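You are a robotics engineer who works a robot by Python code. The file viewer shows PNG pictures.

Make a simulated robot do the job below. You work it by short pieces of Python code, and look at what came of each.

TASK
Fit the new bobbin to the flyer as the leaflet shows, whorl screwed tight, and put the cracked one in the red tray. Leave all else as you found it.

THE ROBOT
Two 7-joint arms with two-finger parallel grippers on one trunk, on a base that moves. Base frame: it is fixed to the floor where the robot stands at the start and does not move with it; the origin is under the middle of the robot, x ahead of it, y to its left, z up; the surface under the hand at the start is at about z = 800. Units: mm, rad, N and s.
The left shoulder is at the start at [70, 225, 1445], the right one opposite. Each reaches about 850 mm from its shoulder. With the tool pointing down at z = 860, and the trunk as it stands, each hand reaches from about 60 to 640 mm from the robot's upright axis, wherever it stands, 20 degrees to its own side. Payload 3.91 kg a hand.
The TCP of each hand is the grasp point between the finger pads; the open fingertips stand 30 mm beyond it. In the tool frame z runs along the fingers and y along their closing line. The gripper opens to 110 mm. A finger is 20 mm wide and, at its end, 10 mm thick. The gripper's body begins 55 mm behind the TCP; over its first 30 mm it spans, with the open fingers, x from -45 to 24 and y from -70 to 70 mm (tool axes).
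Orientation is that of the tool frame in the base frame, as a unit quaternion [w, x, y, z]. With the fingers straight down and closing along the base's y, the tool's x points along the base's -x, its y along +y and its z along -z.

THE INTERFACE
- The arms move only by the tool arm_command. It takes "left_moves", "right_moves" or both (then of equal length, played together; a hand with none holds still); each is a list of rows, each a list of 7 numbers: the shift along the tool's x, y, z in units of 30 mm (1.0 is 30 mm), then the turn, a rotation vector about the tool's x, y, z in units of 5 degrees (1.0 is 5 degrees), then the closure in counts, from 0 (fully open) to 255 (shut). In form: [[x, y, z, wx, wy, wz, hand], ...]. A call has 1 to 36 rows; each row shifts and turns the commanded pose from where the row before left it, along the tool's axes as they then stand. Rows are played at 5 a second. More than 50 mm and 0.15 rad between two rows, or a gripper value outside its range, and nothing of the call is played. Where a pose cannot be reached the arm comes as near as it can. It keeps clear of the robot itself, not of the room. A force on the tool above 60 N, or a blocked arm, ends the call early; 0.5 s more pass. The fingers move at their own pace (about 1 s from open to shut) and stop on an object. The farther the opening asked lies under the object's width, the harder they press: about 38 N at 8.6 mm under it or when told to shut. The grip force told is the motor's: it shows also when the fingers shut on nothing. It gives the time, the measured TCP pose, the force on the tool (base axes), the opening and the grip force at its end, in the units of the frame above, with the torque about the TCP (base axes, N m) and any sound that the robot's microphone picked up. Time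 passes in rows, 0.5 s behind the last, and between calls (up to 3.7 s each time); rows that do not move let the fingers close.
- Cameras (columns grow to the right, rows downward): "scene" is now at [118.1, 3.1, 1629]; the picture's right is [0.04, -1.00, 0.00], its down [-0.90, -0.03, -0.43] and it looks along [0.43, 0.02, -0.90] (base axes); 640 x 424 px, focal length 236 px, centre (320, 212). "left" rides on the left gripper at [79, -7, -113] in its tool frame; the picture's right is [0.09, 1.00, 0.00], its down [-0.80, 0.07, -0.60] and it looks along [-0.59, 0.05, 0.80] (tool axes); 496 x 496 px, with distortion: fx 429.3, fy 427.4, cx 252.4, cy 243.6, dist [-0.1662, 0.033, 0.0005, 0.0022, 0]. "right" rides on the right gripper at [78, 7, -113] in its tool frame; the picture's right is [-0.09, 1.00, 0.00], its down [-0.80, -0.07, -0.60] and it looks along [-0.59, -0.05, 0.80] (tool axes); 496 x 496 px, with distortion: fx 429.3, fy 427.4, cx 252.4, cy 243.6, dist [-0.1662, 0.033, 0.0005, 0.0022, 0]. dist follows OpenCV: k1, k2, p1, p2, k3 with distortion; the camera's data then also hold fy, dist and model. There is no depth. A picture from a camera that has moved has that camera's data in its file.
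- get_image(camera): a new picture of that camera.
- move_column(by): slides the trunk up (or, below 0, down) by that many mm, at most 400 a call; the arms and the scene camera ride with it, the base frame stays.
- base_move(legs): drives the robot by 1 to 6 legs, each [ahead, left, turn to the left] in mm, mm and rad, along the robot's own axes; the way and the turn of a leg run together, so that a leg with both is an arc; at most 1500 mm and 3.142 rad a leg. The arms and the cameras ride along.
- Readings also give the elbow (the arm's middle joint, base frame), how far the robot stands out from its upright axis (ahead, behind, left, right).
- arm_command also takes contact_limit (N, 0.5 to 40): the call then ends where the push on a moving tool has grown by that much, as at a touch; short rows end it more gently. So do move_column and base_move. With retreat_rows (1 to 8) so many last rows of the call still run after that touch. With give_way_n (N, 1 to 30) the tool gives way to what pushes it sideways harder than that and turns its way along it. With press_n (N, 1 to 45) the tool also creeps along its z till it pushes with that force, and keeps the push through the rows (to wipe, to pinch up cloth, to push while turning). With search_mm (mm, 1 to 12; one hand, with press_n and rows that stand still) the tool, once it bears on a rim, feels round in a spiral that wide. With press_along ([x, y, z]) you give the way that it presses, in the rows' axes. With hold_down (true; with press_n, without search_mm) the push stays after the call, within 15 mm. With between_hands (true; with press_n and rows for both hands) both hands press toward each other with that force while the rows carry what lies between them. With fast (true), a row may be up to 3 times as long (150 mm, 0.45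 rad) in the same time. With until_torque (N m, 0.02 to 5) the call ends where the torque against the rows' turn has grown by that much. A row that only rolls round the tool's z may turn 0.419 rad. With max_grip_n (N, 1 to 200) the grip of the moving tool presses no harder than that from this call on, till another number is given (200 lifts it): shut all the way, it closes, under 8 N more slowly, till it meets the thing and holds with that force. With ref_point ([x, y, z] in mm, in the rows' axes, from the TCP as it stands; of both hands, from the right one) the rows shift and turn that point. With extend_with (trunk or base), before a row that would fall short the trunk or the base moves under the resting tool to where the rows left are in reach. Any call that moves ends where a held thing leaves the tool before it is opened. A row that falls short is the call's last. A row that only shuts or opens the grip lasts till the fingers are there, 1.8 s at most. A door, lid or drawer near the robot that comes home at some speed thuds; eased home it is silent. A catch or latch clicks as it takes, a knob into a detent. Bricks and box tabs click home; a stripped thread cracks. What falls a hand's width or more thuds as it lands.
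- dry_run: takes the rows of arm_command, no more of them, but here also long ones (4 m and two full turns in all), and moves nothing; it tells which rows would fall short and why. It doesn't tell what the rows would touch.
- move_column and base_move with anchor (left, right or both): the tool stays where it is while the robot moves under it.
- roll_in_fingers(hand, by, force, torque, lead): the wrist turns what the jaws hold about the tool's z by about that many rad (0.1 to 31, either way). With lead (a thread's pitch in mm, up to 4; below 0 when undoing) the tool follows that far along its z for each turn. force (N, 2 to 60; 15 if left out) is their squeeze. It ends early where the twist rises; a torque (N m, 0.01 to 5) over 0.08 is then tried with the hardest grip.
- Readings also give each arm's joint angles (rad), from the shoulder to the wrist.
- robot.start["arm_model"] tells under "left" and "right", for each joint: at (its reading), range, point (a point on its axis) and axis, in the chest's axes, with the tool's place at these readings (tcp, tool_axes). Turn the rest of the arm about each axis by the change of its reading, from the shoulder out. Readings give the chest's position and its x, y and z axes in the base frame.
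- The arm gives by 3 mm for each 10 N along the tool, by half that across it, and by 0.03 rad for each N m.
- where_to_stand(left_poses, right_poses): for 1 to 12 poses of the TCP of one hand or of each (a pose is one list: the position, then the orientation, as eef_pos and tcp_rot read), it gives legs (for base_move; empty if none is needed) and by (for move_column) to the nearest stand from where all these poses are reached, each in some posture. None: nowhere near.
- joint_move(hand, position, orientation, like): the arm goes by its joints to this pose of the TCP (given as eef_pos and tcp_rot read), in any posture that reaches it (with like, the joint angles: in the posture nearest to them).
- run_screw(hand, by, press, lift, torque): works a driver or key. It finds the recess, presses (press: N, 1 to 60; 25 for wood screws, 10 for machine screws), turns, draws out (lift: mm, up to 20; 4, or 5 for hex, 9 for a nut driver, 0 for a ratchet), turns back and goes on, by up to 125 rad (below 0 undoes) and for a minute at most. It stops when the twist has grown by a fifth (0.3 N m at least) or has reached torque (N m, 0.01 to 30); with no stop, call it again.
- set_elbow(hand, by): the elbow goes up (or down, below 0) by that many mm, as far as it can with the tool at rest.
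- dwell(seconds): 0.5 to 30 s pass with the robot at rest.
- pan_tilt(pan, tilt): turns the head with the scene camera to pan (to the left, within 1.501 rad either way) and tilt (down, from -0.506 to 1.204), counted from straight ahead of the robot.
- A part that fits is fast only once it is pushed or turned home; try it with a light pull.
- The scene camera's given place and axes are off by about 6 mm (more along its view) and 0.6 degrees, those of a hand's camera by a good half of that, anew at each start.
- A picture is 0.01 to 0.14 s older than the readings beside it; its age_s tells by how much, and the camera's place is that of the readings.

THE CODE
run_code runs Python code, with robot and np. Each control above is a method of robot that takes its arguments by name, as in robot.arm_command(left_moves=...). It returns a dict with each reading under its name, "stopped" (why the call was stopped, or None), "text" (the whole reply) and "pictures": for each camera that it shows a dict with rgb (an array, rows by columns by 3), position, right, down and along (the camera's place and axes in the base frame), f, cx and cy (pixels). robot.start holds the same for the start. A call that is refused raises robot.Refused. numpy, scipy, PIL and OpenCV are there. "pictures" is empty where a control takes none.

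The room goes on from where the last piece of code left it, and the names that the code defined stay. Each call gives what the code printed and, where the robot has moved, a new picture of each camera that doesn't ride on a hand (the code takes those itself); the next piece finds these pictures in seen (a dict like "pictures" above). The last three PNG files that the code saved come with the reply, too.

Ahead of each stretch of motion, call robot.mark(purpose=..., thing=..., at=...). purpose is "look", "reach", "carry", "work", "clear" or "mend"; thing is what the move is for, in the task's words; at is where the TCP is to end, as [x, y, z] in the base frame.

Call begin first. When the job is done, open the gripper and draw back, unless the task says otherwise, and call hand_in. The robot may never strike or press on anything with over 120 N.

Request:
begin()

```text
The code runs in /workdir/runs/start0.
t: 0.0
left_eef_pos: [459.1, 292.2, 954.0]
left_tcp_rot: [-0.001, 0.0, 1.0, 0.0]
left_force: [0.0, 0.7, 0.7]
left_wrist_torque: [0.0, 0.0, -0.04]
left_opening: 110.2
left_grip_force: 0.1
left_joint angles: [0.044, 0.002, 0.201, 1.581, -0.12, -1.623, -0.082]
left_elbow: [102.6, 230.9, 1145.5]
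right_eef_pos: [352.7, -130.0, 1026.3]
right_tcp_rot: [-0.001, 0.0, 1.0, 0.0]
right_force: [-0.2, -0.4, -0.1]
right_wrist_torque: [-0.01, -0.06, -0.01]
right_opening: 110.0
right_grip_force: 0.0
right_joint angles: [-0.272, -0.028, -0.199, 2.072, -0.328, -1.82, 0.504]
right_elbow: [8.3, -213.6, 1150.9]
trunk travel left (down, up): [-940.0, 0.0]
robot x, y, heading: [2.2, 1.6, -0.0]
stands out: [505.0, 265.0, 363.0, 281.0]
chest position: [4.3, 0.6, 1444.8]
chest axes: [[1.0, 0.0, -0.0025], [0.0, 1.0, -0.0005], [0.0025, 0.0005, 1.0]]
head pan, tilt: [0.037, 1.122]
at 0 s; pictures: scene
```

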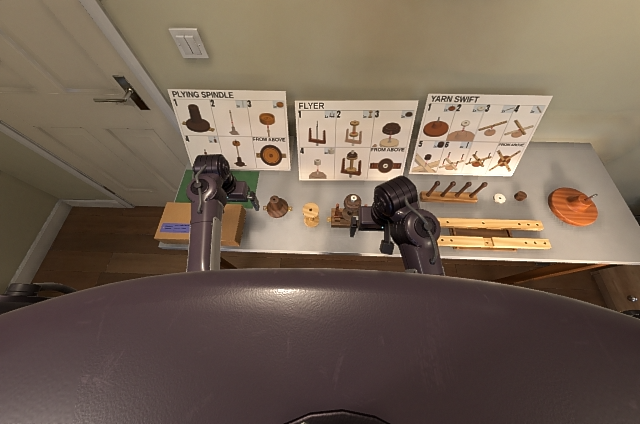

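```python
from PIL import Image
import cv2
print(robot.start.keys())
print(robot.start['arm_model'])
def save(rgb,name,crop=None,s=1):
    im=Image.fromarray(rgb)
    if crop: im=im.crop(crop)
    if s!=1: im=im.resize((int(im.width*s),int(im.height*s)),Image.BICUBIC)
    im.save(name)
p=robot.get_image(camera='scene')
print(p.keys())
S0=p['pictures']['scene']
print({k:v for k,v in S0.items() if k!='rgb'})
save(S0['rgb'],'a.png',(150,70,450,280),4)
L0=robot.get_image(camera='left')['pictures']['left']
R0=robot.get_image(camera='right')['pictures']['right']
save(L0['rgb'],'b.png',s=2);save(R0['rgb'],'c.png',s=2)
print({k:v for k,v in R0.items() if k!='rgb'})
```

```text
dict_keys(['stopped', 'text', 't', 'left_eef_pos', 'left_tcp_rot', 'left_force', 'left_wrist_torque', 'left_opening', 'left_grip_force', 'left_joint angles', 'left_elbow', 'right_eef_pos', 'right_tcp_rot', 'right_force', 'right_wrist_torque', 'right_opening', 'right_grip_force', 'right_joint angles', 'right_elbow', 'trunk travel left (down, up)', 'robot x, y, heading', 'stands out', 'chest position', 'chest axes', 'head pan, tilt', 'pictures', 'arm_model'])
{'left': {'at': [0.04381, 0.00227, 0.20106, 1.58144, -0.11973, -1.62368, -0.08151], 'range': [[-1.15192, 2.96706], [-0.40143, 2.56563], [-2.56563, 2.56563], [0.03491, 2.51327], [-1.46608, 1.46608], [-2.00713, 2.00713], [-3.00197, 3.00197]], 'point': [[66.4, 154.3, 0.4], [66.4, 224.3, 0.5], [70.5, 224.6, -89.4], [99.8, 229.1, -298.3], [379.7, 286.1, -302.2], [454.4, 292.2, -297.9], [454.6, 292.2, -352.9]], 'axis': [[0.0, -1.0, -0.0005], [0.9989, 0.0, 0.0462], [-0.0462, -0.0027, 0.9989], [0.1996, -0.9799, 0.0066], [-0.0567, -0.0048, 0.9984], [0.0814, -0.9967, -0.0002], [-0.004, -0.0005, 1.0]], 'slides': [False, False, False, False, False, False, False],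 'tcp': [455.1, 292.3, -487.9], 'tool_axes': [[-1.0, 0.0, -0.004], [0.0, 1.0, 0.0005], [0.004, 0.0005, -1.0]]}, 'right': {'at': [-0.27175, -0.02775, -0.19967, 2.07083, -0.32777, -1.82073, 0.5037], 'range': [[-1.15192, 2.96706], [-0.40143, 2.56563], [-2.56563, 2.56563], [0.03491, 2.51327], [-1.46608, 1.46608], [-2.00713, 2.00713], [-3.00197, 3.00197]], 'point': [[66.4, -155.7, 0.3], [66.4, -225.7, 0.3], [42.4, -223.2, -86.5], [5.5, -213.3, -293.9], [283.0, -165.1, -245.5], [346.5, -130.1, -226.7], [346.7, -130.0, -281.7]], 'axis': [[0.0, -1.0, -0.0005], [-0.964, -0.0001, 0.2659], [-0.2658, 0.0281, -0.9636], [0.1839, -0.9797, -0.0794], [0.2204, 0.1198, -0.968], [0.4826, -0.8759, 0.0015], [0.004, 0.0005, -1.0]], 'slides': [False, False, False, False, False, False, False], 'tcp': [347.3, -130.0, -416.7], 'tool_axes': [[-1.0, 0.0001, -0.004], [0.0001, 1.0, 0.0005], [0.004, 0.0005, -1.0]]}}
dict_keys(['stopped', 'text', 'taken', 'pictures'])
{'position': array([ 118.1,    3.1, 1629. ]), 'right': array([ 3.630e-02, -9.993e-01,  4.000e-04]), 'down': array([-0.9016, -0.0329, -0.4312]), 'along': array([ 0.4309,  0.0153, -0.9022]), 'f': 235.9, 'cx': 320.0, 'cy': 212.0, 'age_s': 0.035}
{'position': array([ 273.5, -122.1, 1139.9]), 'right': array([ 8.780e-02,  9.961e-01, -7.000e-04]), 'down': array([ 0.8017, -0.0703,  0.5935]), 'along': array([ 0.5912, -0.0527, -0.8048]), 'f': 429.3, 'cx': 252.4, 'cy': 243.6, 'fy': 427.4, 'dist': array([-0.1662,  0.033 ,  0.0005,  0.0022,  0.    ]), 'model': 'radial', 'age_s': 0.045}
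at 0 s; pictures: a.png, b.png, c.png
```

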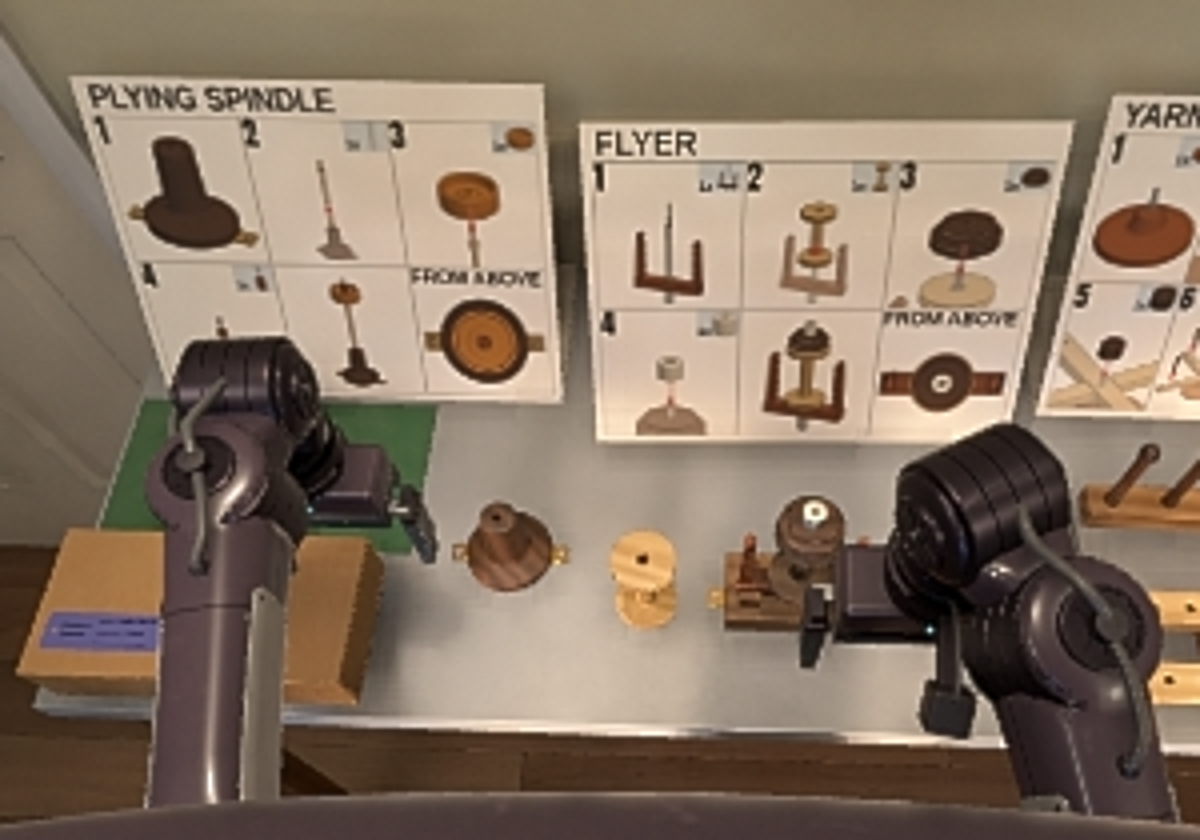

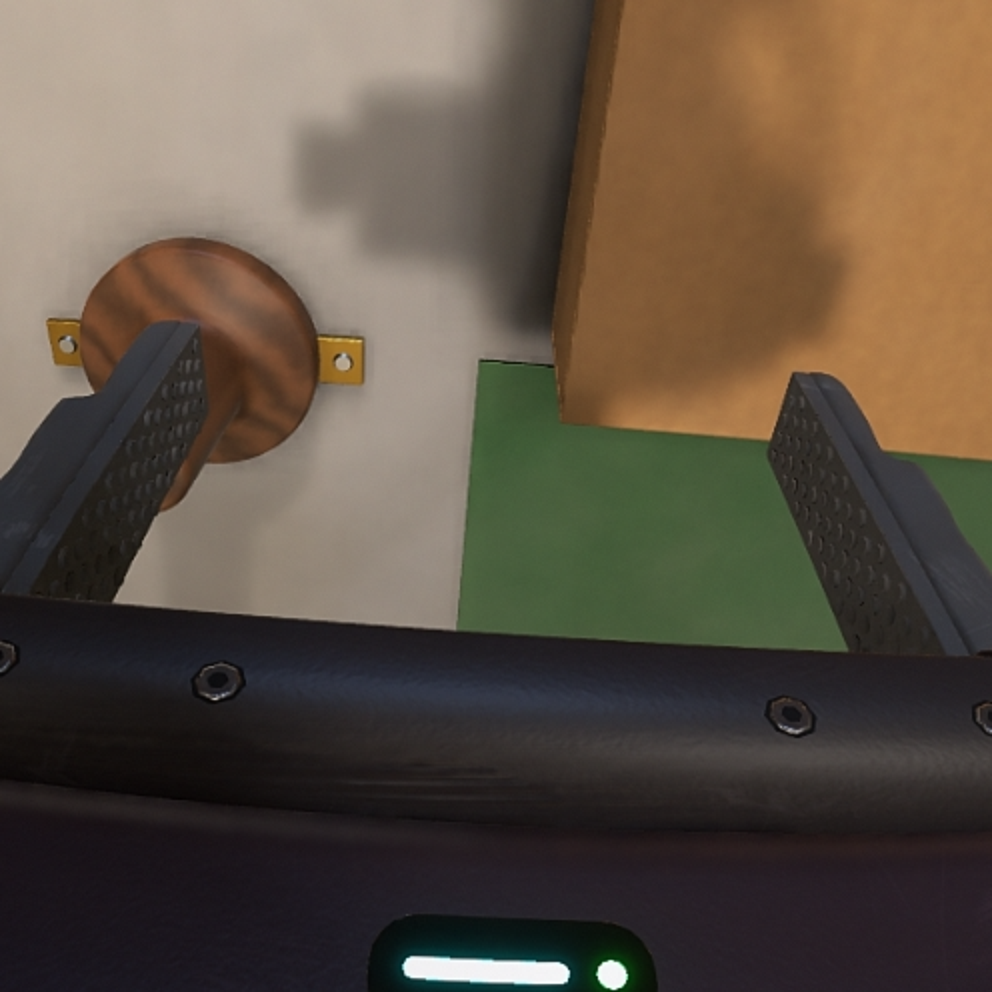

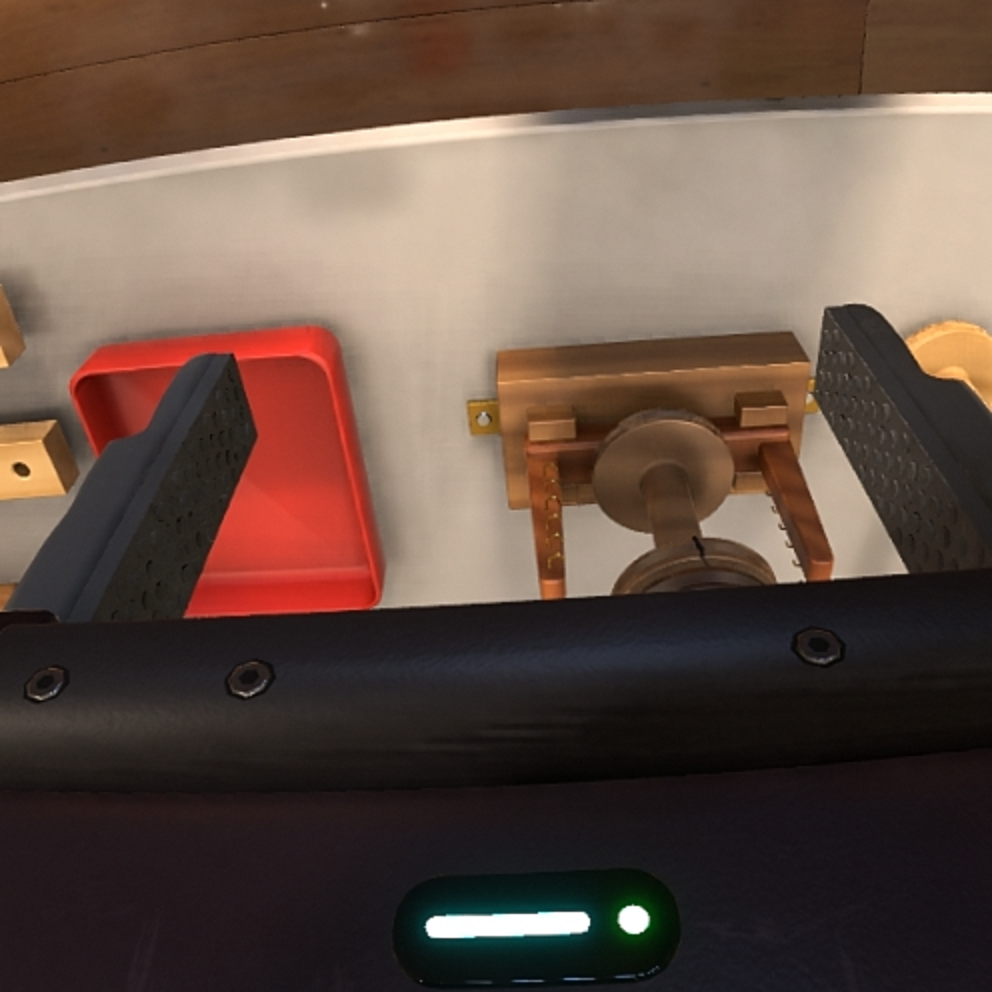

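```python
def grab(cam,n=6):
    ps=[robot.get_image(camera=cam)['pictures'][cam] for _ in range(n)]
    p=dict(ps[-1]); p['rgb']=np.mean([q['rgb'].astype(float) for q in ps],0).round().astype(np.uint8)
    return p
def save(rgb,name,crop=None,s=1):
    im=Image.fromarray(rgb)
    if crop: im=im.crop(crop)
    if s!=1: im=im.resize((int(im.width*s),int(im.height*s)),Image.LANCZOS)
    im.save(name)
S0=grab('scene',10)
save(S0['rgb'],'a.png',(290,95,425,185),9)
save(S0['rgb'],'b.png',(290,180,400,255),11)
save(S0['rgb'],'c.png',(400,80,640,280),5)
```

```text
at 0 s; pictures: a.png, b.png, c.png
```

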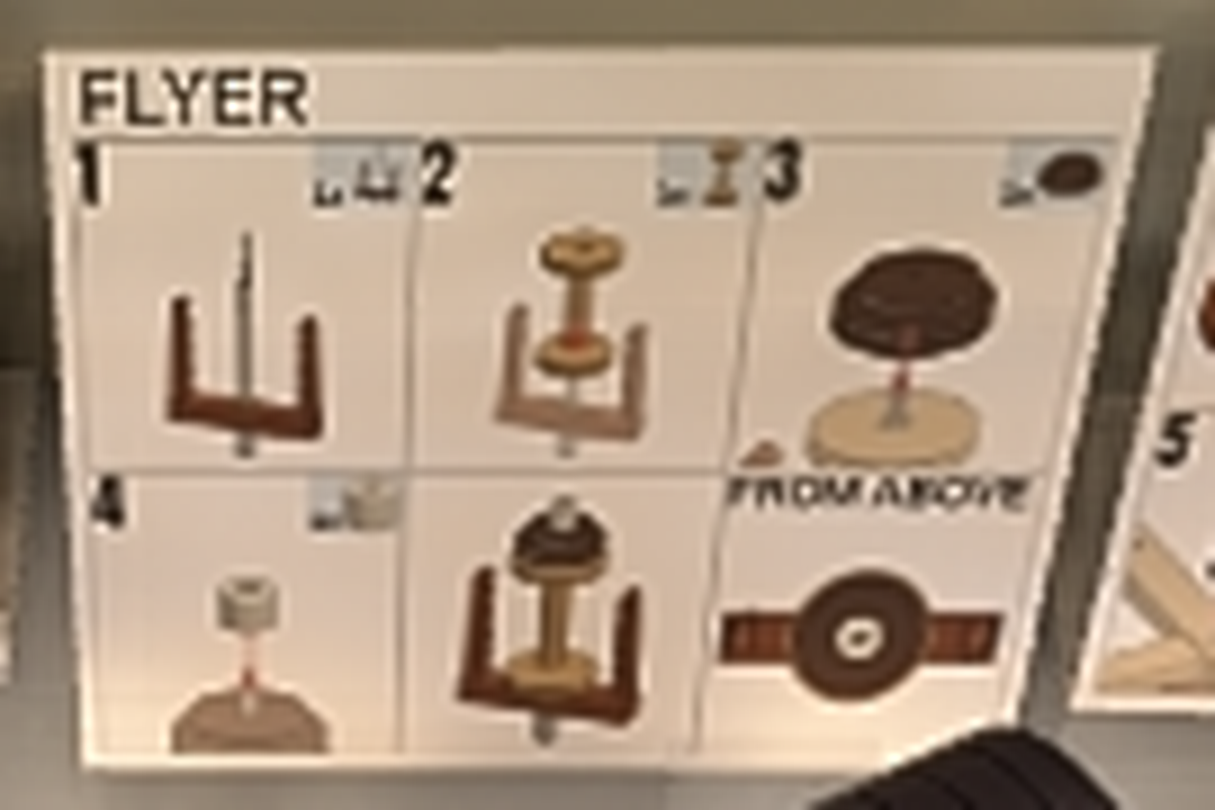

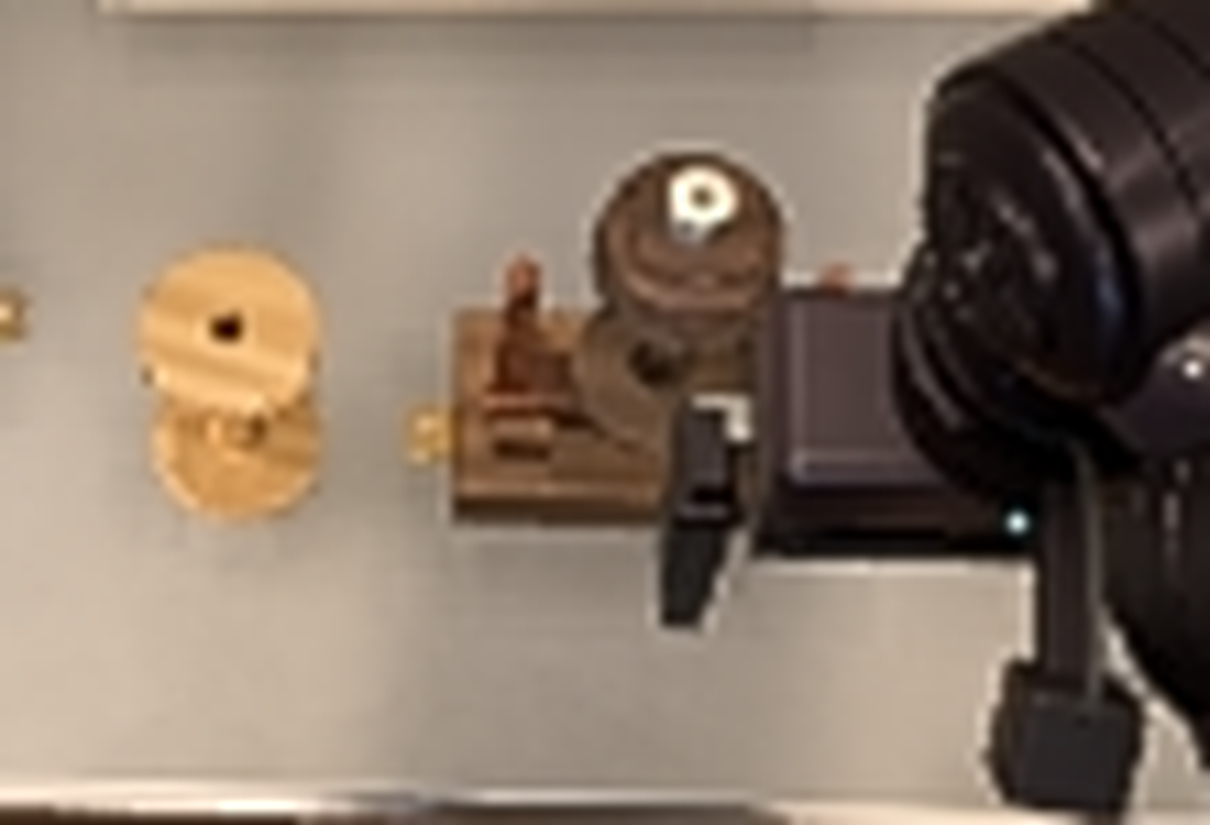

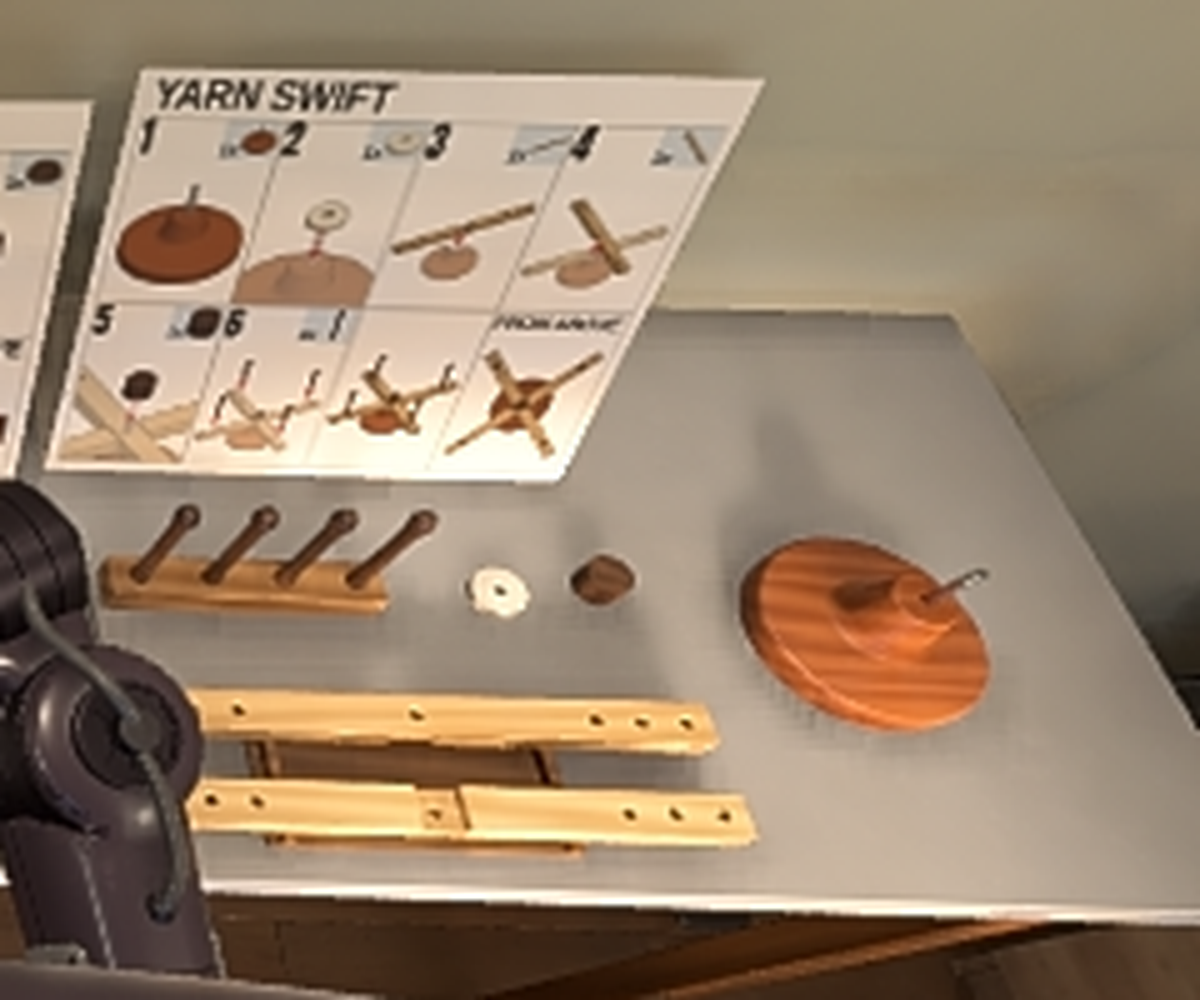

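```python
from scipy.spatial.transform import Rotation as Rot
def ray(p,u,v):
    if 'dist' in p:
        K=np.array([[p['f'],0,p['cx']],[0,p['fy'],p['cy']],[0,0,1]])
        x,y=cv2.undistortPointsIter(np.array([[[u,v]]],float),K,np.array(p['dist']),None,None,(3,100,1e-9))[0,0]
    else: x,y=(u-p['cx'])/p['f'],(v-p['cy'])/p['f']
    d=x*np.array(p['right'])+y*np.array(p['down'])+np.array(p['along'])
    return np.array(p['position']),d/np.linalg.norm(d)
def onz(p,u,v,z):
    o,d=ray(p,u,v); return o+d*(z-o[2])/d[2]
def proj(p,P):
    P=np.atleast_2d(P)-p['position']
    z=P@p['along'];x=P@p['right']/z;y=P@p['down']/z
    if 'dist' in p:
        k1,k2,p1,p2,k3=p['dist'];r2=x*x+y*y;k=1+k1*r2+k2*r2*r2+k3*r2**3
        x,y=x*k+2*p1*x*y+p2*(r2+2*x*x),y*k+p1*(r2+2*y*y)+2*p2*x*y
    return np.c_[x*p['f']+p['cx'],y*p.get('fy',p['f'])+p['cy']]
def tri(*obs):
    A=np.zeros((3,3));b=np.zeros(3);rs=[]
    for p,u,v in obs:
        o,d=ray(p,u,v);M=np.eye(3)-np.outer(d,d);A+=M;b+=M@o;rs.append((o,M))
    X=np.linalg.solve(A,b)
    return X,[np.linalg.norm(M@(X-o)) for o,M in rs]
np.set_printoptions(precision=2,suppress=True)
R0=grab('right');L0=grab('left')
save(R0['rgb'],'a.png',(220,140,496,320),4.5)
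def sb(x,y): return 290+x/11-.5,180+y/11-.5
print('block corner top',tri((S0,*sb(453,485)),(R0,809/2,361/2)))
print('block corner bottom',tri((S0,*sb(453,522)),(R0,794/2,332/2)))
print('arm tip',tri((S0,*sb(522,268)),(R0,820/2,570/2)))
print('new bobbin bottom',onz(S0,*sb(238,435),805))
for z in (860,870,880,890,900): print(z,onz(S0,*sb(228,327),z))
for z in (920,940,960,980): print(z,onz(S0,*sb(703,197),z))
for z in (830,840,850,860): print(z,onz(R0,664/2,476/2,z), onz(R0,594/2,476/2,z),onz(R0,735/2,470/2,z))
print('tray',[onz(R0,u/2,v/2,825) for u,v in [(70,380),(335,355),(383,605)]],[onz(R0,u/2,v/2,800) for u,v in [(100,347),(330,325)]])
print('table edge',onz(R0,250,58,800))
print('leaflet',[onz(S0,u,v,800) for u,v in [(299,180),(403,180)]])
print('spindle stand',onz(S0,277.5,208,800))
```

```text
block corner top (array([438.11, -21.73, 855.84]), [np.float64(4.922644117112914), np.float64(4.922644117112912)])
block corner bottom (array([432.93, -22.99, 839.23]), [np.float64(3.9728237031056994), np.float64(3.9728237031057527)])
arm tip (array([478.34, -36.51, 929.92]), [np.float64(6.444356913966177), np.float64(6.444356913966333)])
new bobbin bottom [480.63  49.8  805.  ]
860 [495.24  52.03 860.  ]
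870 [490.34  51.39 870.  ]
880 [485.44  50.76 880.  ]
890 [480.53  50.12 890.  ]
900 [475.63  49.49 900.  ]
920 [516.39 -97.47 920.  ]
940 [505.15 -94.64 940.  ]
960 [493.92 -91.8  960.  ]
980 [482.68 -88.96 980.  ]
830 [501.13 -71.1  830.  ] [ 498.42 -102.34  830.  ] [500.55 -39.2  830.  ]
840 [493.78 -72.74 840.  ] [ 491.16 -102.97  840.  ] [493.22 -41.87 840.  ]
850 [486.44 -74.39 850.  ] [ 483.9  -103.61  850.  ] [485.9  -44.55 850.  ]
860 [479.09 -76.03 860.  ] [ 476.64 -104.25  860.  ] [478.57 -47.22 860.  ]
tray [array([ 429.88, -327.17,  825.  ]), array([ 430.73, -206.71,  825.  ]), array([ 574.26, -211.4 ,  825.  ])] [array([ 427.2 , -322.03,  800.  ]), array([ 428.38, -212.74,  800.  ])]
table edge [ 346.69 -130.78  800.  ]
leaflet [array([658.46, 109.92, 800.  ]), array([ 674.3, -323. ,  800. ])]
spindle stand [525.34 184.56 800.  ]
at 0 s; pictures: a.png
```

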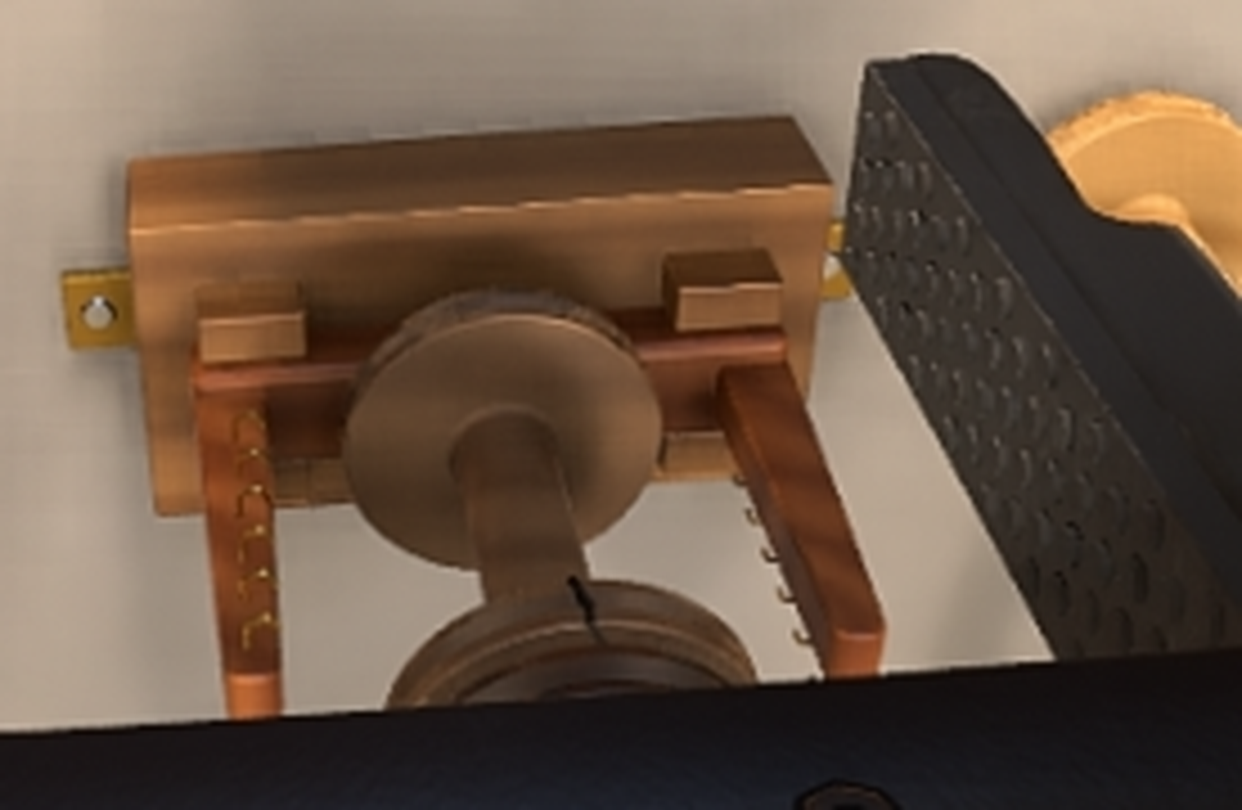

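```python
from scipy.spatial.transform import Slerp
ST=dict(robot.start)
def q2R(q): return Rot.from_quat([q[1],q[2],q[3],q[0]])
def R2q(R): x,y,z,w=R.as_quat(); return [w,x,y,z]
DOWN=q2R([0,0,1,0])
def yawR(deg): return Rot.from_euler('z',deg,degrees=True)*DOWN
def cnt(op): return float(np.clip(255*(1-op/110),0,255))
def pose(h='right'): return np.array(ST[h+'_eef_pos'],float),q2R(ST[h+'_tcp_rot'])
G={'right':0.,'left':0.}
def upd(r,h='right',show=True):
    ST.update({k:v for k,v in r.items() if k!='pictures'})
    if show:
        P,R=pose(h); e=(R*DOWN.inv()).as_euler('zyx',degrees=True)
        print('t',r.get('t'),'stop:',r['stopped'],'| pos',P,'yaw/tilts',e,'F',r[h+'_force'],'T',r[h+'_wrist_torque'],'open',r[h+'_opening'],'grip',r[h+'_grip_force'])
        ex={k:v for k,v in r.items() if k not in robot.start}
        if ex: print(ex)
    return r
def path(pts,blend=25):
    pts=[np.array(p,float) for p in pts];out=[pts[0]]
    for i in range(1,len(pts)-1):
        a,b,c=pts[i-1:i+2];la,lc=np.linalg.norm(a-b),np.linalg.norm(c-b)
        bl=blend[i-1] if hasattr(blend,'__len__') else blend
        p0=b+(a-b)/la*min(bl,la/2);p2=b+(c-b)/lc*min(bl,lc/2)
        out+=[(1-t)**2*p0+2*t*(1-t)*b+t*t*p2 for t in np.linspace(0,1,12)]
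    out.append(pts[-1]);return np.array(out)
def torows(P,R,Ps,Rs,gs):
    rows=[]
    for p,r,g in zip(Ps,Rs,gs):
        rows.append([*map(float,R.inv().apply(p-P)/30),*map(float,(R.inv()*r).as_rotvec()/np.radians(5)),float(g)]);P,R=p,r
    return rows
def plan(way,R1=None,op=None,h='right',step=36,blend=25,rw=(0,1),gw=(0,1),start=None,n=None):
    P,R=start if start is not None else pose(h)
    if R1 is None: R1=R
    C=path([P]+list(way),blend);s=np.r_[0,np.cumsum(np.linalg.norm(np.diff(C,axis=0),axis=1))]
    ang=(R.inv()*R1).magnitude()
    if n is None: n=int(min(36,max(3,np.ceil(1.35*s[-1]/step),np.ceil(1.35*ang/0.13/(rw[1]-rw[0])))))
    t=(np.arange(n)+.5)/n;v=np.minimum(1,np.minimum(t,1-t)/.25);u=np.cumsum(v)/v.sum()
    Ps=np.c_[[np.interp(u*s[-1],s,C[:,k]) for k in range(3)]].T
    Rs=Slerp([0,1],Rot.concatenate([R,R1]))(np.clip((u-rw[0])/(rw[1]-rw[0]),0,1))
    g1=G[h] if op is None else cnt(op)
    gs=G[h]+(g1-G[h])*np.clip((u-gw[0])/(gw[1]-gw[0]),0,1)
    return torows(P,R,Ps,[Rs[i] for i in range(n)],gs)
def play(rows,h='right',**kw):
    r=robot.arm_command(**{h+'_moves':rows},**kw);G[h]=rows[-1][6];return upd(r,h)
def go(way,R1=None,op=None,h='right',kw={},**k): return play(plan(way,R1,op,h,**k),h,**kw)
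print(onz(R0,794/2,332/2,800),onz(S0,*sb(453,522),800),onz(R0,484/2,418/2,804))
T=[476,-77,1060]
rows=plan([[395,-112,1060],T],DOWN,44,blend=40,step=28)
print(robot.dry_run(right_moves=rows)['text'])
robot.mark(purpose='reach',thing='white bearing on the flyer spindle',at=T)
r=play(rows);print(r['text'])
R1=grab('right');save(R1['rgb'],'a.png',s=2.2)
```

```text
[448.88  -9.38 800.  ] [452.89 -25.47 800.  ] [ 479.9  -150.13  804.  ]
right hand would fall short: row 3 (row 3: the arm would meet the robot's body; short by 24.0 mm and 0.0 rad; another posture of the arm reaches the last pose; with extend_with the robot looks for a place from which the rows are in reach)
t 2.3 stop: None | pos [ 377.1 -120.8 1046.6] yaw/tilts [ 0.    0.11 -0.  ] F [-0.4, -0.3, -0.1] T [0.04, 0.0, -0.01] open 83.2 grip 0.1
{'right hand out of reach, approached as far as the arm can': "row 3 (row 3: the arm would meet the robot's body; short by 23.0 mm and 0.0 rad)", "right joints allow a turn about the tool's z of": [3.142, 0.0]}
t: 2.3
left_eef_pos: [459.1, 292.3, 953.9]
left_tcp_rot: [-0.001, 0.0, 1.0, -0.001]
left_force: [0.4, 0.2, 0.0]
left_wrist_torque: [0.01, 0.0, 0.0]
left_opening: 110.2
left_grip_force: 0.0
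left_joint angles: [0.044, 0.002, 0.201, 1.581, -0.12, -1.623, -0.082]
left_elbow: [102.6, 230.9, 1145.5]
right_eef_pos: [377.1, -120.8, 1046.6]
right_tcp_rot: [-0.001, 0.0, 1.0, 0.0]
right_force: [-0.4, -0.3, -0.1]
right_wrist_torque: [0.04, 0.0, -0.01]
right_opening: 83.2
right_grip_force: 0.1
right_joint angles: [-0.176, -0.147, -0.129, 2.026, -0.524, -1.909, 0.6]
right_elbow: [36.5, -178.7, 1151.4]
right hand out of reach, approached as far as the arm can: row 3 (row 3: the arm would meet the robot's body; short by 23.0 mm and 0.0 rad)
right joints allow a turn about the tool's z of: [3.142, 0.0]
trunk travel left (down, up): [-940.0, 0.0]
robot x, y, heading: [2.2, 1.6, -0.0]
stands out: [505.0, 265.0, 363.0, 287.0]
chest position: [4.3, 0.7, 1445.1]
chest axes: [[1.0, 0.0, -0.0025], [0.0, 1.0, -0.0005], [0.0025, 0.0005, 1.0]]
head pan, tilt: [0.037, 1.122]
at 2 s; pictures: scene, a.png
```

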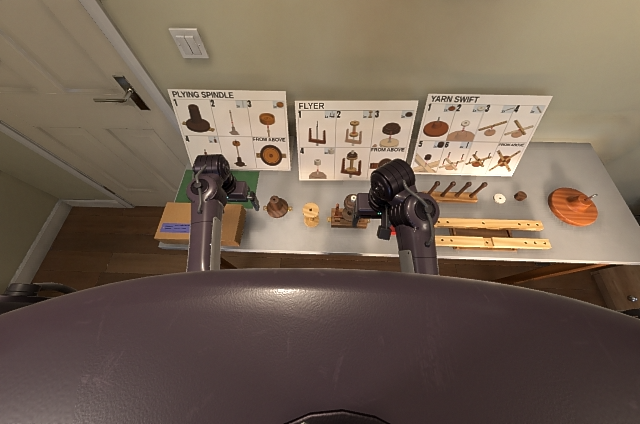

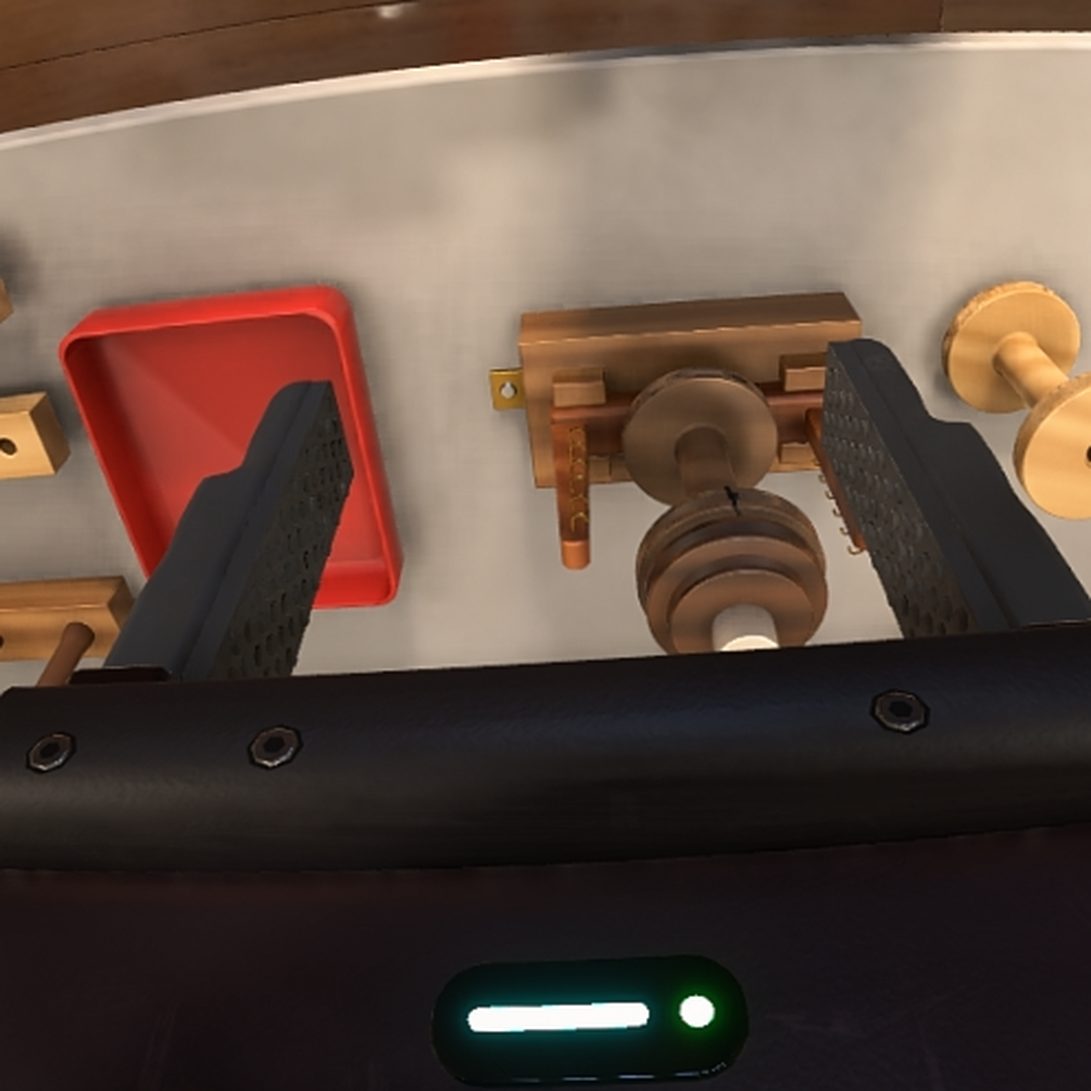

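```python
G['right']=cnt(83.2)
save(R1['rgb'],'a.png',(260,110,496,310),5)
def dry(rows,h='right'):
    r=robot.dry_run(**{h+'_moves':rows}); return r['text']
print(robot.dry_run(right_moves=plan([T],DOWN,44)))
for yaw in (0,-20,-45,-90,20,45,90):
    print(yaw,dry(plan([T],yawR(yaw),44)))
    print('   up',dry(plan([T,[476,-77,1120]],yawR(yaw),44)))
AM=robot.start['arm_model']
def fk(q,h='right'):
    m=AM[h];Rm=np.eye(3);t=np.zeros(3);pts=[]
    for i in range(7):
        p=np.array(m['point'][i]);a=np.array(m['axis'][i]);a=a/np.linalg.norm(a)
        pts.append(Rm@p+t)
        Ri=Rot.from_rotvec(a*(q[i]-m['at'][i])).as_matrix()
        t=t+Rm@(p-Ri@p);Rm=Rm@Ri
    C=np.array(ST['chest axes']).T;c=np.array(ST['chest position'])
    return C@(Rm@m['tcp']+t)+c,Rot.from_matrix(C@Rm@np.array(m['tool_axes']).T),np.array(pts)@C.T+c
print(fk(ST['right_joint angles']))
from scipy.optimize import least_squares
def ik(P,R,j2,h='right'):
    def f(q):
        p,r,_=fk(q,h);return np.r_[(p-P)/100,(r*R.inv()).as_rotvec(),q[1]-j2]
    s=least_squares(f,ST[h+'_joint angles']);return s.x,s.cost,fk(s.x,h)[2][3]
for P in ([476,-77,1000],[476,-77,1120],[476,65,1120],[476,65,900],[490,-270,920],[400,-150,832]):
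    for j2 in (-.15,.1,.4,.7): print(P,*ik(np.array(P),DOWN,j2)[::2])
```

```text
{'stopped': None, 'text': 'every row is in reach', 'every row is in reach': '', 'pictures': {}}
0 every row is in reach
   up right hand would fall short: row 5, 6, 7 (row 5: the arm would meet the robot's body; short by 29.0 mm and 0.0 rad; another posture of the arm reaches the last pose; with extend_with the robot looks for a place from which the rows are in reach)
-20 every row is in reach
   up right hand would fall short: row 6, 7 (row 6: joint 6 at its end (1 is at the shoulder); short by 8.0 mm and 0.017 rad; another posture of the arm reaches the last pose; with extend_with the robot looks for a place from which the rows are in reach)
-45 every row is in reach
   up right hand would fall short: row 8, 9 (row 8: joint 6 at its end (1 is at the shoulder); short by 11.0 mm and 0.052 rad; another posture of the arm reaches the last pose; with extend_with the robot looks for a place from which the rows are in reach)
-90 every row is in reach
   up right hand would fall short: row 15, 16 (row 15: joint 6 at its end (1 is at the shoulder); short by 7.0 mm and 0.052 rad; another posture of the arm reaches the last pose; with extend_with the robot looks for a place from which the rows are in reach)
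20 right hand would fall short: row 1, 2, 3, 4, 5 (row 1: the arm would meet the robot's body; short by 11.0 mm and 0.035 rad; another posture of the arm reaches the last pose; with extend_with the robot looks for a place from which the rows are in reach)
   up right hand would fall short: row 1, 2, 3, 4, 5, 6, 7 (row 1: the arm would meet the robot's body; short by 6.0 mm and 0.017 rad; another posture of the arm reaches the last pose; with extend_with the robot looks for a place from which the rows are in reach)
45 right hand would fall short: row 1, 2, 3, 4, 5, 6, 7, 8, 9 (row 1: the arm would meet the robot's body; short by 3.0 mm and 0.017 rad; another posture of the arm reaches the last pose; with extend_with the robot looks for a place from which the rows are in reach)
   up right hand would fall short: row 1, 2, 3, 4, 5, 6, 7, 8, 9 (row 1: the arm would meet the robot's body; short by 4.0 mm and 0.017 rad; another posture of the arm reaches the last pose; with extend_with the robot looks for a place from which the rows are in reach)
90 right hand would fall short: row 2, 3, 4, 5, 6, 7, 8, 9, 10, 11, 12, 13, 14, 15, 16 (row 2: the arm would meet the robot's body; short by 4.0 mm and 0.035 rad; another posture of the arm reaches the last pose; with extend_with the robot looks for a place from which the rows are in reach)
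   up right hand would fall short: row 2, 3, 4, 5, 6, 7, 8, 9, 10, 11, 12, 13, 14, 15, 16 (row 2: the arm would meet the robot's body; short by 5.0 mm and 0.035 rad; another posture of the arm reaches the last pose; with extend_with the robot looks for a place from which the rows are in reach)
(array([ 374.96, -120.61, 1048.42]), Rotation.from_matrix(array([[-1., -0.,  0.],
                            [-0.,  1., -0.],
                            [-0., -0., -1.]])), array([[  70.7 , -155.  , 1445.31],
       [  70.7 , -225.  , 1445.35],
       [  55.05, -211.85, 1357.6 ],
       [  38.28, -178.54, 1150.04],
       [ 316.35, -160.54, 1213.47],
       [ 374.57, -120.54, 1238.42],
       [ 374.64, -120.49, 1183.42]]))
[476, -77, 1000] [ 0.19 -0.15 -0.13  1.49 -0.73 -1.75  0.89] [ 147.46 -177.57 1158.51]
[476, -77, 1000] [ 0.61  0.1  -1.08  1.16  1.83 -2.17 -0.9 ] [ 251.43 -237.45 1205.35]
[476, -77, 1000] [ 0.89  0.23 -1.61  1.13  2.14 -2.65 -0.82] [ 300.05 -273.74 1257.11]
[476, -77, 1000] [ 1.11  0.52 -1.53  1.51 -1.18 -0.37  2.45] [ 312.24 -357.85 1325.28]
[476, -77, 1120] [ 0.25 -0.15 -0.27  1.76 -0.16 -2.05  0.44] [ 162.34 -174.93 1163.37]
[476, -77, 1120] [ 0.39  0.1  -0.62  1.73  0.64 -2.1  -0.01] [ 200.89 -243.43 1174.93]
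[476, -77, 1120] [ 1.06  0.37 -1.54  1.5   1.79 -2.68 -0.49] [ 321.11 -313.58 1304.43]
[476, -77, 1120] [ 1.06  0.42 -1.56  1.58  1.89 -2.67 -0.52] [ 316.49 -329.99 1307.61]
[476, 65, 1120] [ 0.64 -0.15 -0.95  1.35  1.01 -2.08 -0.05] [ 255.11 -164.13 1215.78]
[476, 65, 1120] [ 1.04 -0.04 -1.53  1.18  1.8  -2.62 -0.44] [ 328.84 -191.71 1294.81]
[476, 65, 1120] [ 1.05  0.02 -1.55  1.28  1.9  -2.63 -0.44] [ 331.63 -212.36 1296.48]
[476, 65, 1120] [ 1.06  0.08 -1.57  1.36  1.98 -2.64 -0.46] [ 332.67 -230.24 1297.86]
[476, 65, 900] [ 0.69 -0.16 -0.88  0.67 -0.94 -1.04  1.69] [ 266.77 -161.83 1226.31]
[476, 65, 900] [ 0.8  -0.02 -1.27  0.85 -1.01 -0.7   2.05] [ 290.   -199.73 1241.18]
[476, 65, 900] [ 0.81  0.12 -1.4   1.05 -0.89 -0.6   2.12] [ 291.55 -240.27 1241.86]
[476, 65, 900] [ 0.8   0.22 -1.45  1.19 -0.76 -0.55  2.11] [ 285.82 -272.15 1240.62]
[490, -270, 920] [ 0.32 -0.15  0.15  1.18  1.14 -1.36 -1.22] [ 183.07 -183.08 1169.61]
[490, -270, 920] [ 0.2   0.1   0.16  1.29 -0.75 -1.48  0.57] [ 149.17 -258.15 1156.97]
[490, -270, 920] [ 0.4   0.4  -0.26  1.12 -1.31 -1.09  1.38] [ 196.18 -337.2  1196.19]
[490, -270, 920] [ 0.89  0.7  -1.33  1.18 -1.15 -0.37  1.9 ] [ 261.2  -403.48 1296.12]
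[400, -150, 832] [-0.07 -0.15 -0.14  1.32  0.49 -1.23 -0.34] [  71.08 -177.44 1148.44]
[400, -150, 832] [-0.04  0.1  -0.26  1.34 -0.29 -1.27  0.55] [  79.2  -249.79 1145.8 ]
[400, -150, 832] [ 0.29  0.4  -0.75  1.23 -0.94 -0.95  1.54] [ 164.13 -329.4  1179.29]
[400, -150, 832] [ 0.68  0.59 -1.47  1.32 -0.82 -0.54  2.01] [ 236.26 -375.15 1244.21]
at 2 s; pictures: scene, a.png
```

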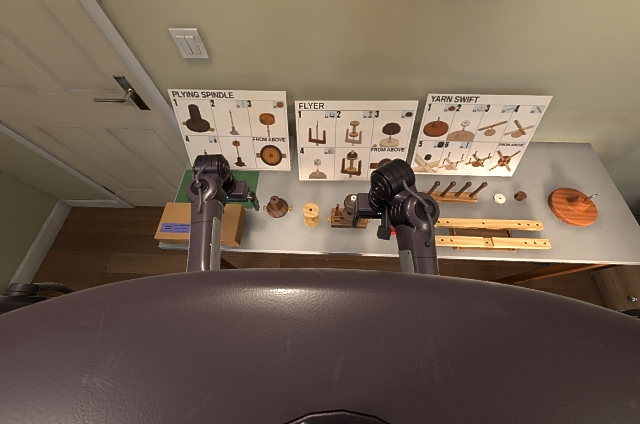

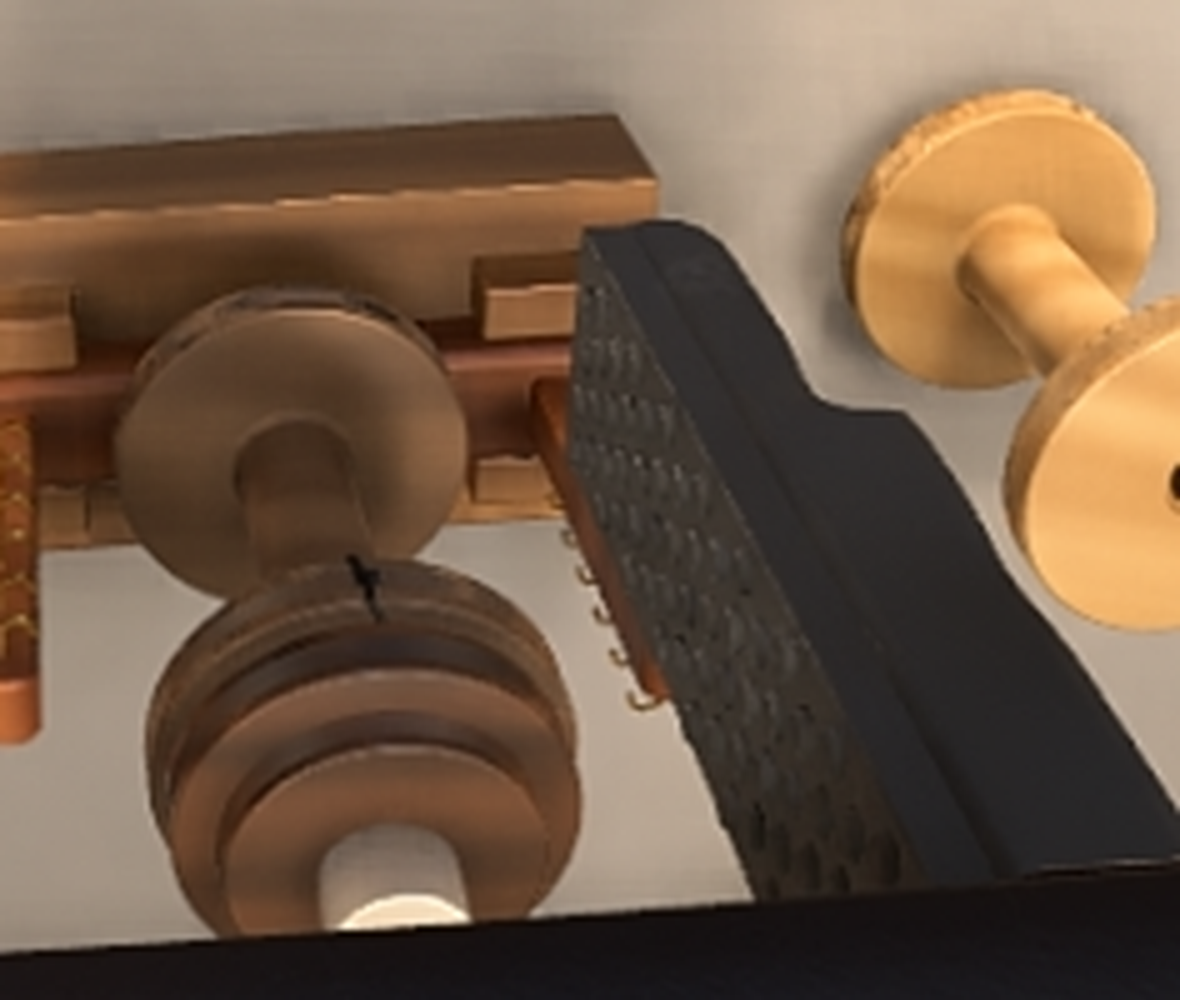

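```python
def cr(crop,s): return lambda x,y:(crop[0]+x/s-.5,crop[1]+y/s-.5)
c0=cr((220,140),4.5);c1=cr((260,110),5)
circ={
 'low':[(R0,[c0(*p) for p in [(346,445),(400,345),(510,313),(610,345),(661,435),(620,520),(440,563),(370,515)]]),(R1,[c1(*p) for p in [(118,450),(170,350),(290,308),(410,345),(467,445),(420,545),(220,593),(145,535)]])],
 'topf':[(R1,[c1(*p) for p in [(375,598),(250,635),(160,750),(500,640),(570,730)]]),(R0,[c0(*p) for p in [(590,623),(480,641),(405,700),(700,655)]])],
 'wh1':[(R1,[c1(*p) for p in [(380,670),(260,705),(172,830),(205,925),(500,703),(581,810),(545,905)]])],
 'wh2':[(R1,[c1(*p) for p in [(385,745),(290,775),(224,875),(490,775),(550,860)]])],
 'bushb':[(R1,[c1(*p) for p in [(385,825),(320,875),(345,838),(455,865),(430,836)]])],
 'busht':[(R1,[c1(*p) for p in [(403,895),(340,928),(468,921),(365,905)]])]}
def fitstack(circ,x0,fix={}):
    ks=list(circ)
    def f(v):
        out=[]
        for i,k in enumerate(ks):
            z,r=v[2+2*i:4+2*i]
            for p,pts in circ[k]:
                out+=[np.linalg.norm(onz(p,u,w,z)[:2]-v[:2])-r for u,w in pts]
            if k in fix: out.append(10*(z-fix[k]))
        return np.array(out)
    s=least_squares(f,np.r_[x0[:2],np.tile([x0[2],20],len(ks))])
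    print('axis',s.x[:2],'rms',np.sqrt(np.mean(s.fun**2)))
    for i,k in enumerate(ks): print(' ',k,'z %.1f d %.1f'%(s.x[2+2*i],2*s.x[3+2*i]))
    return s.x
fitstack(circ,[480,-77,900]);fitstack(circ,[480,-77,900],{'low':858})
print(tri((R0,484/2-.5,418/2-.5),(R1,508/2.2-.5,390/2.2-.5)),onz(R1,508/2.2-.5,390/2.2-.5,804))
```

```text
axis [477.34 -76.98] rms 1.9969874859216683
  low z 863.9 d 55.8
  topf z 941.4 d 53.5
  wh1 z 956.8 d 51.8
  wh2 z 963.7 d 40.2
  bushb z 939.7 d 38.1
  busht z 946.1 d 49.4
axis [481.38 -76.24] rms 1.3466161751381414
  low z 858.0 d 56.9
  topf z 937.4 d 54.8
  wh1 z 952.3 d 53.0
  wh2 z 959.4 d 41.1
  bushb z 960.0 d 17.2
  busht z 941.2 d 50.8
(array([ 486.38, -151.33,  792.37]), [np.float64(0.19784413928164832), np.float64(0.19784413928167618)]) [ 480.34 -149.92  804.  ]
at 2 s; pictures: none, as the robot has not moved
```

```python
def go(way,R1=None,op=None,h='right',kw={},**k):
    rows=plan(way,R1,op,h,**k);t=dry(rows,h)
    if t!='every row is in reach': raise RuntimeError(t)
    return play(rows,h,**kw)
T=[480,-76.5,1030]
robot.mark(purpose='reach',thing='white bearing on the flyer spindle',at=T)
r=go([T],yawR(-30),40,step=28);print(r['right_joint angles'])
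R2=grab('right');save(R2['rgb'],'a.png',s=2.2);save(R2['rgb'],'b.png',(160,20,360,220),6)
```

```text
t 4.0 stop: None | pos [ 481.3  -72.8 1031.3] yaw/tilts [-29.91  -0.38  -0.34] F [0.2, 0.4, -0.2] T [0.0, 0.0, 0.03] open 39.9 grip 0.0
{"right joints allow a turn about the tool's z of": [2.967, -0.349]}
[0.182, -0.108, -0.271, 1.609, -0.26, -1.813, 1.061]
at 4 s; pictures: scene, a.png, b.png
```

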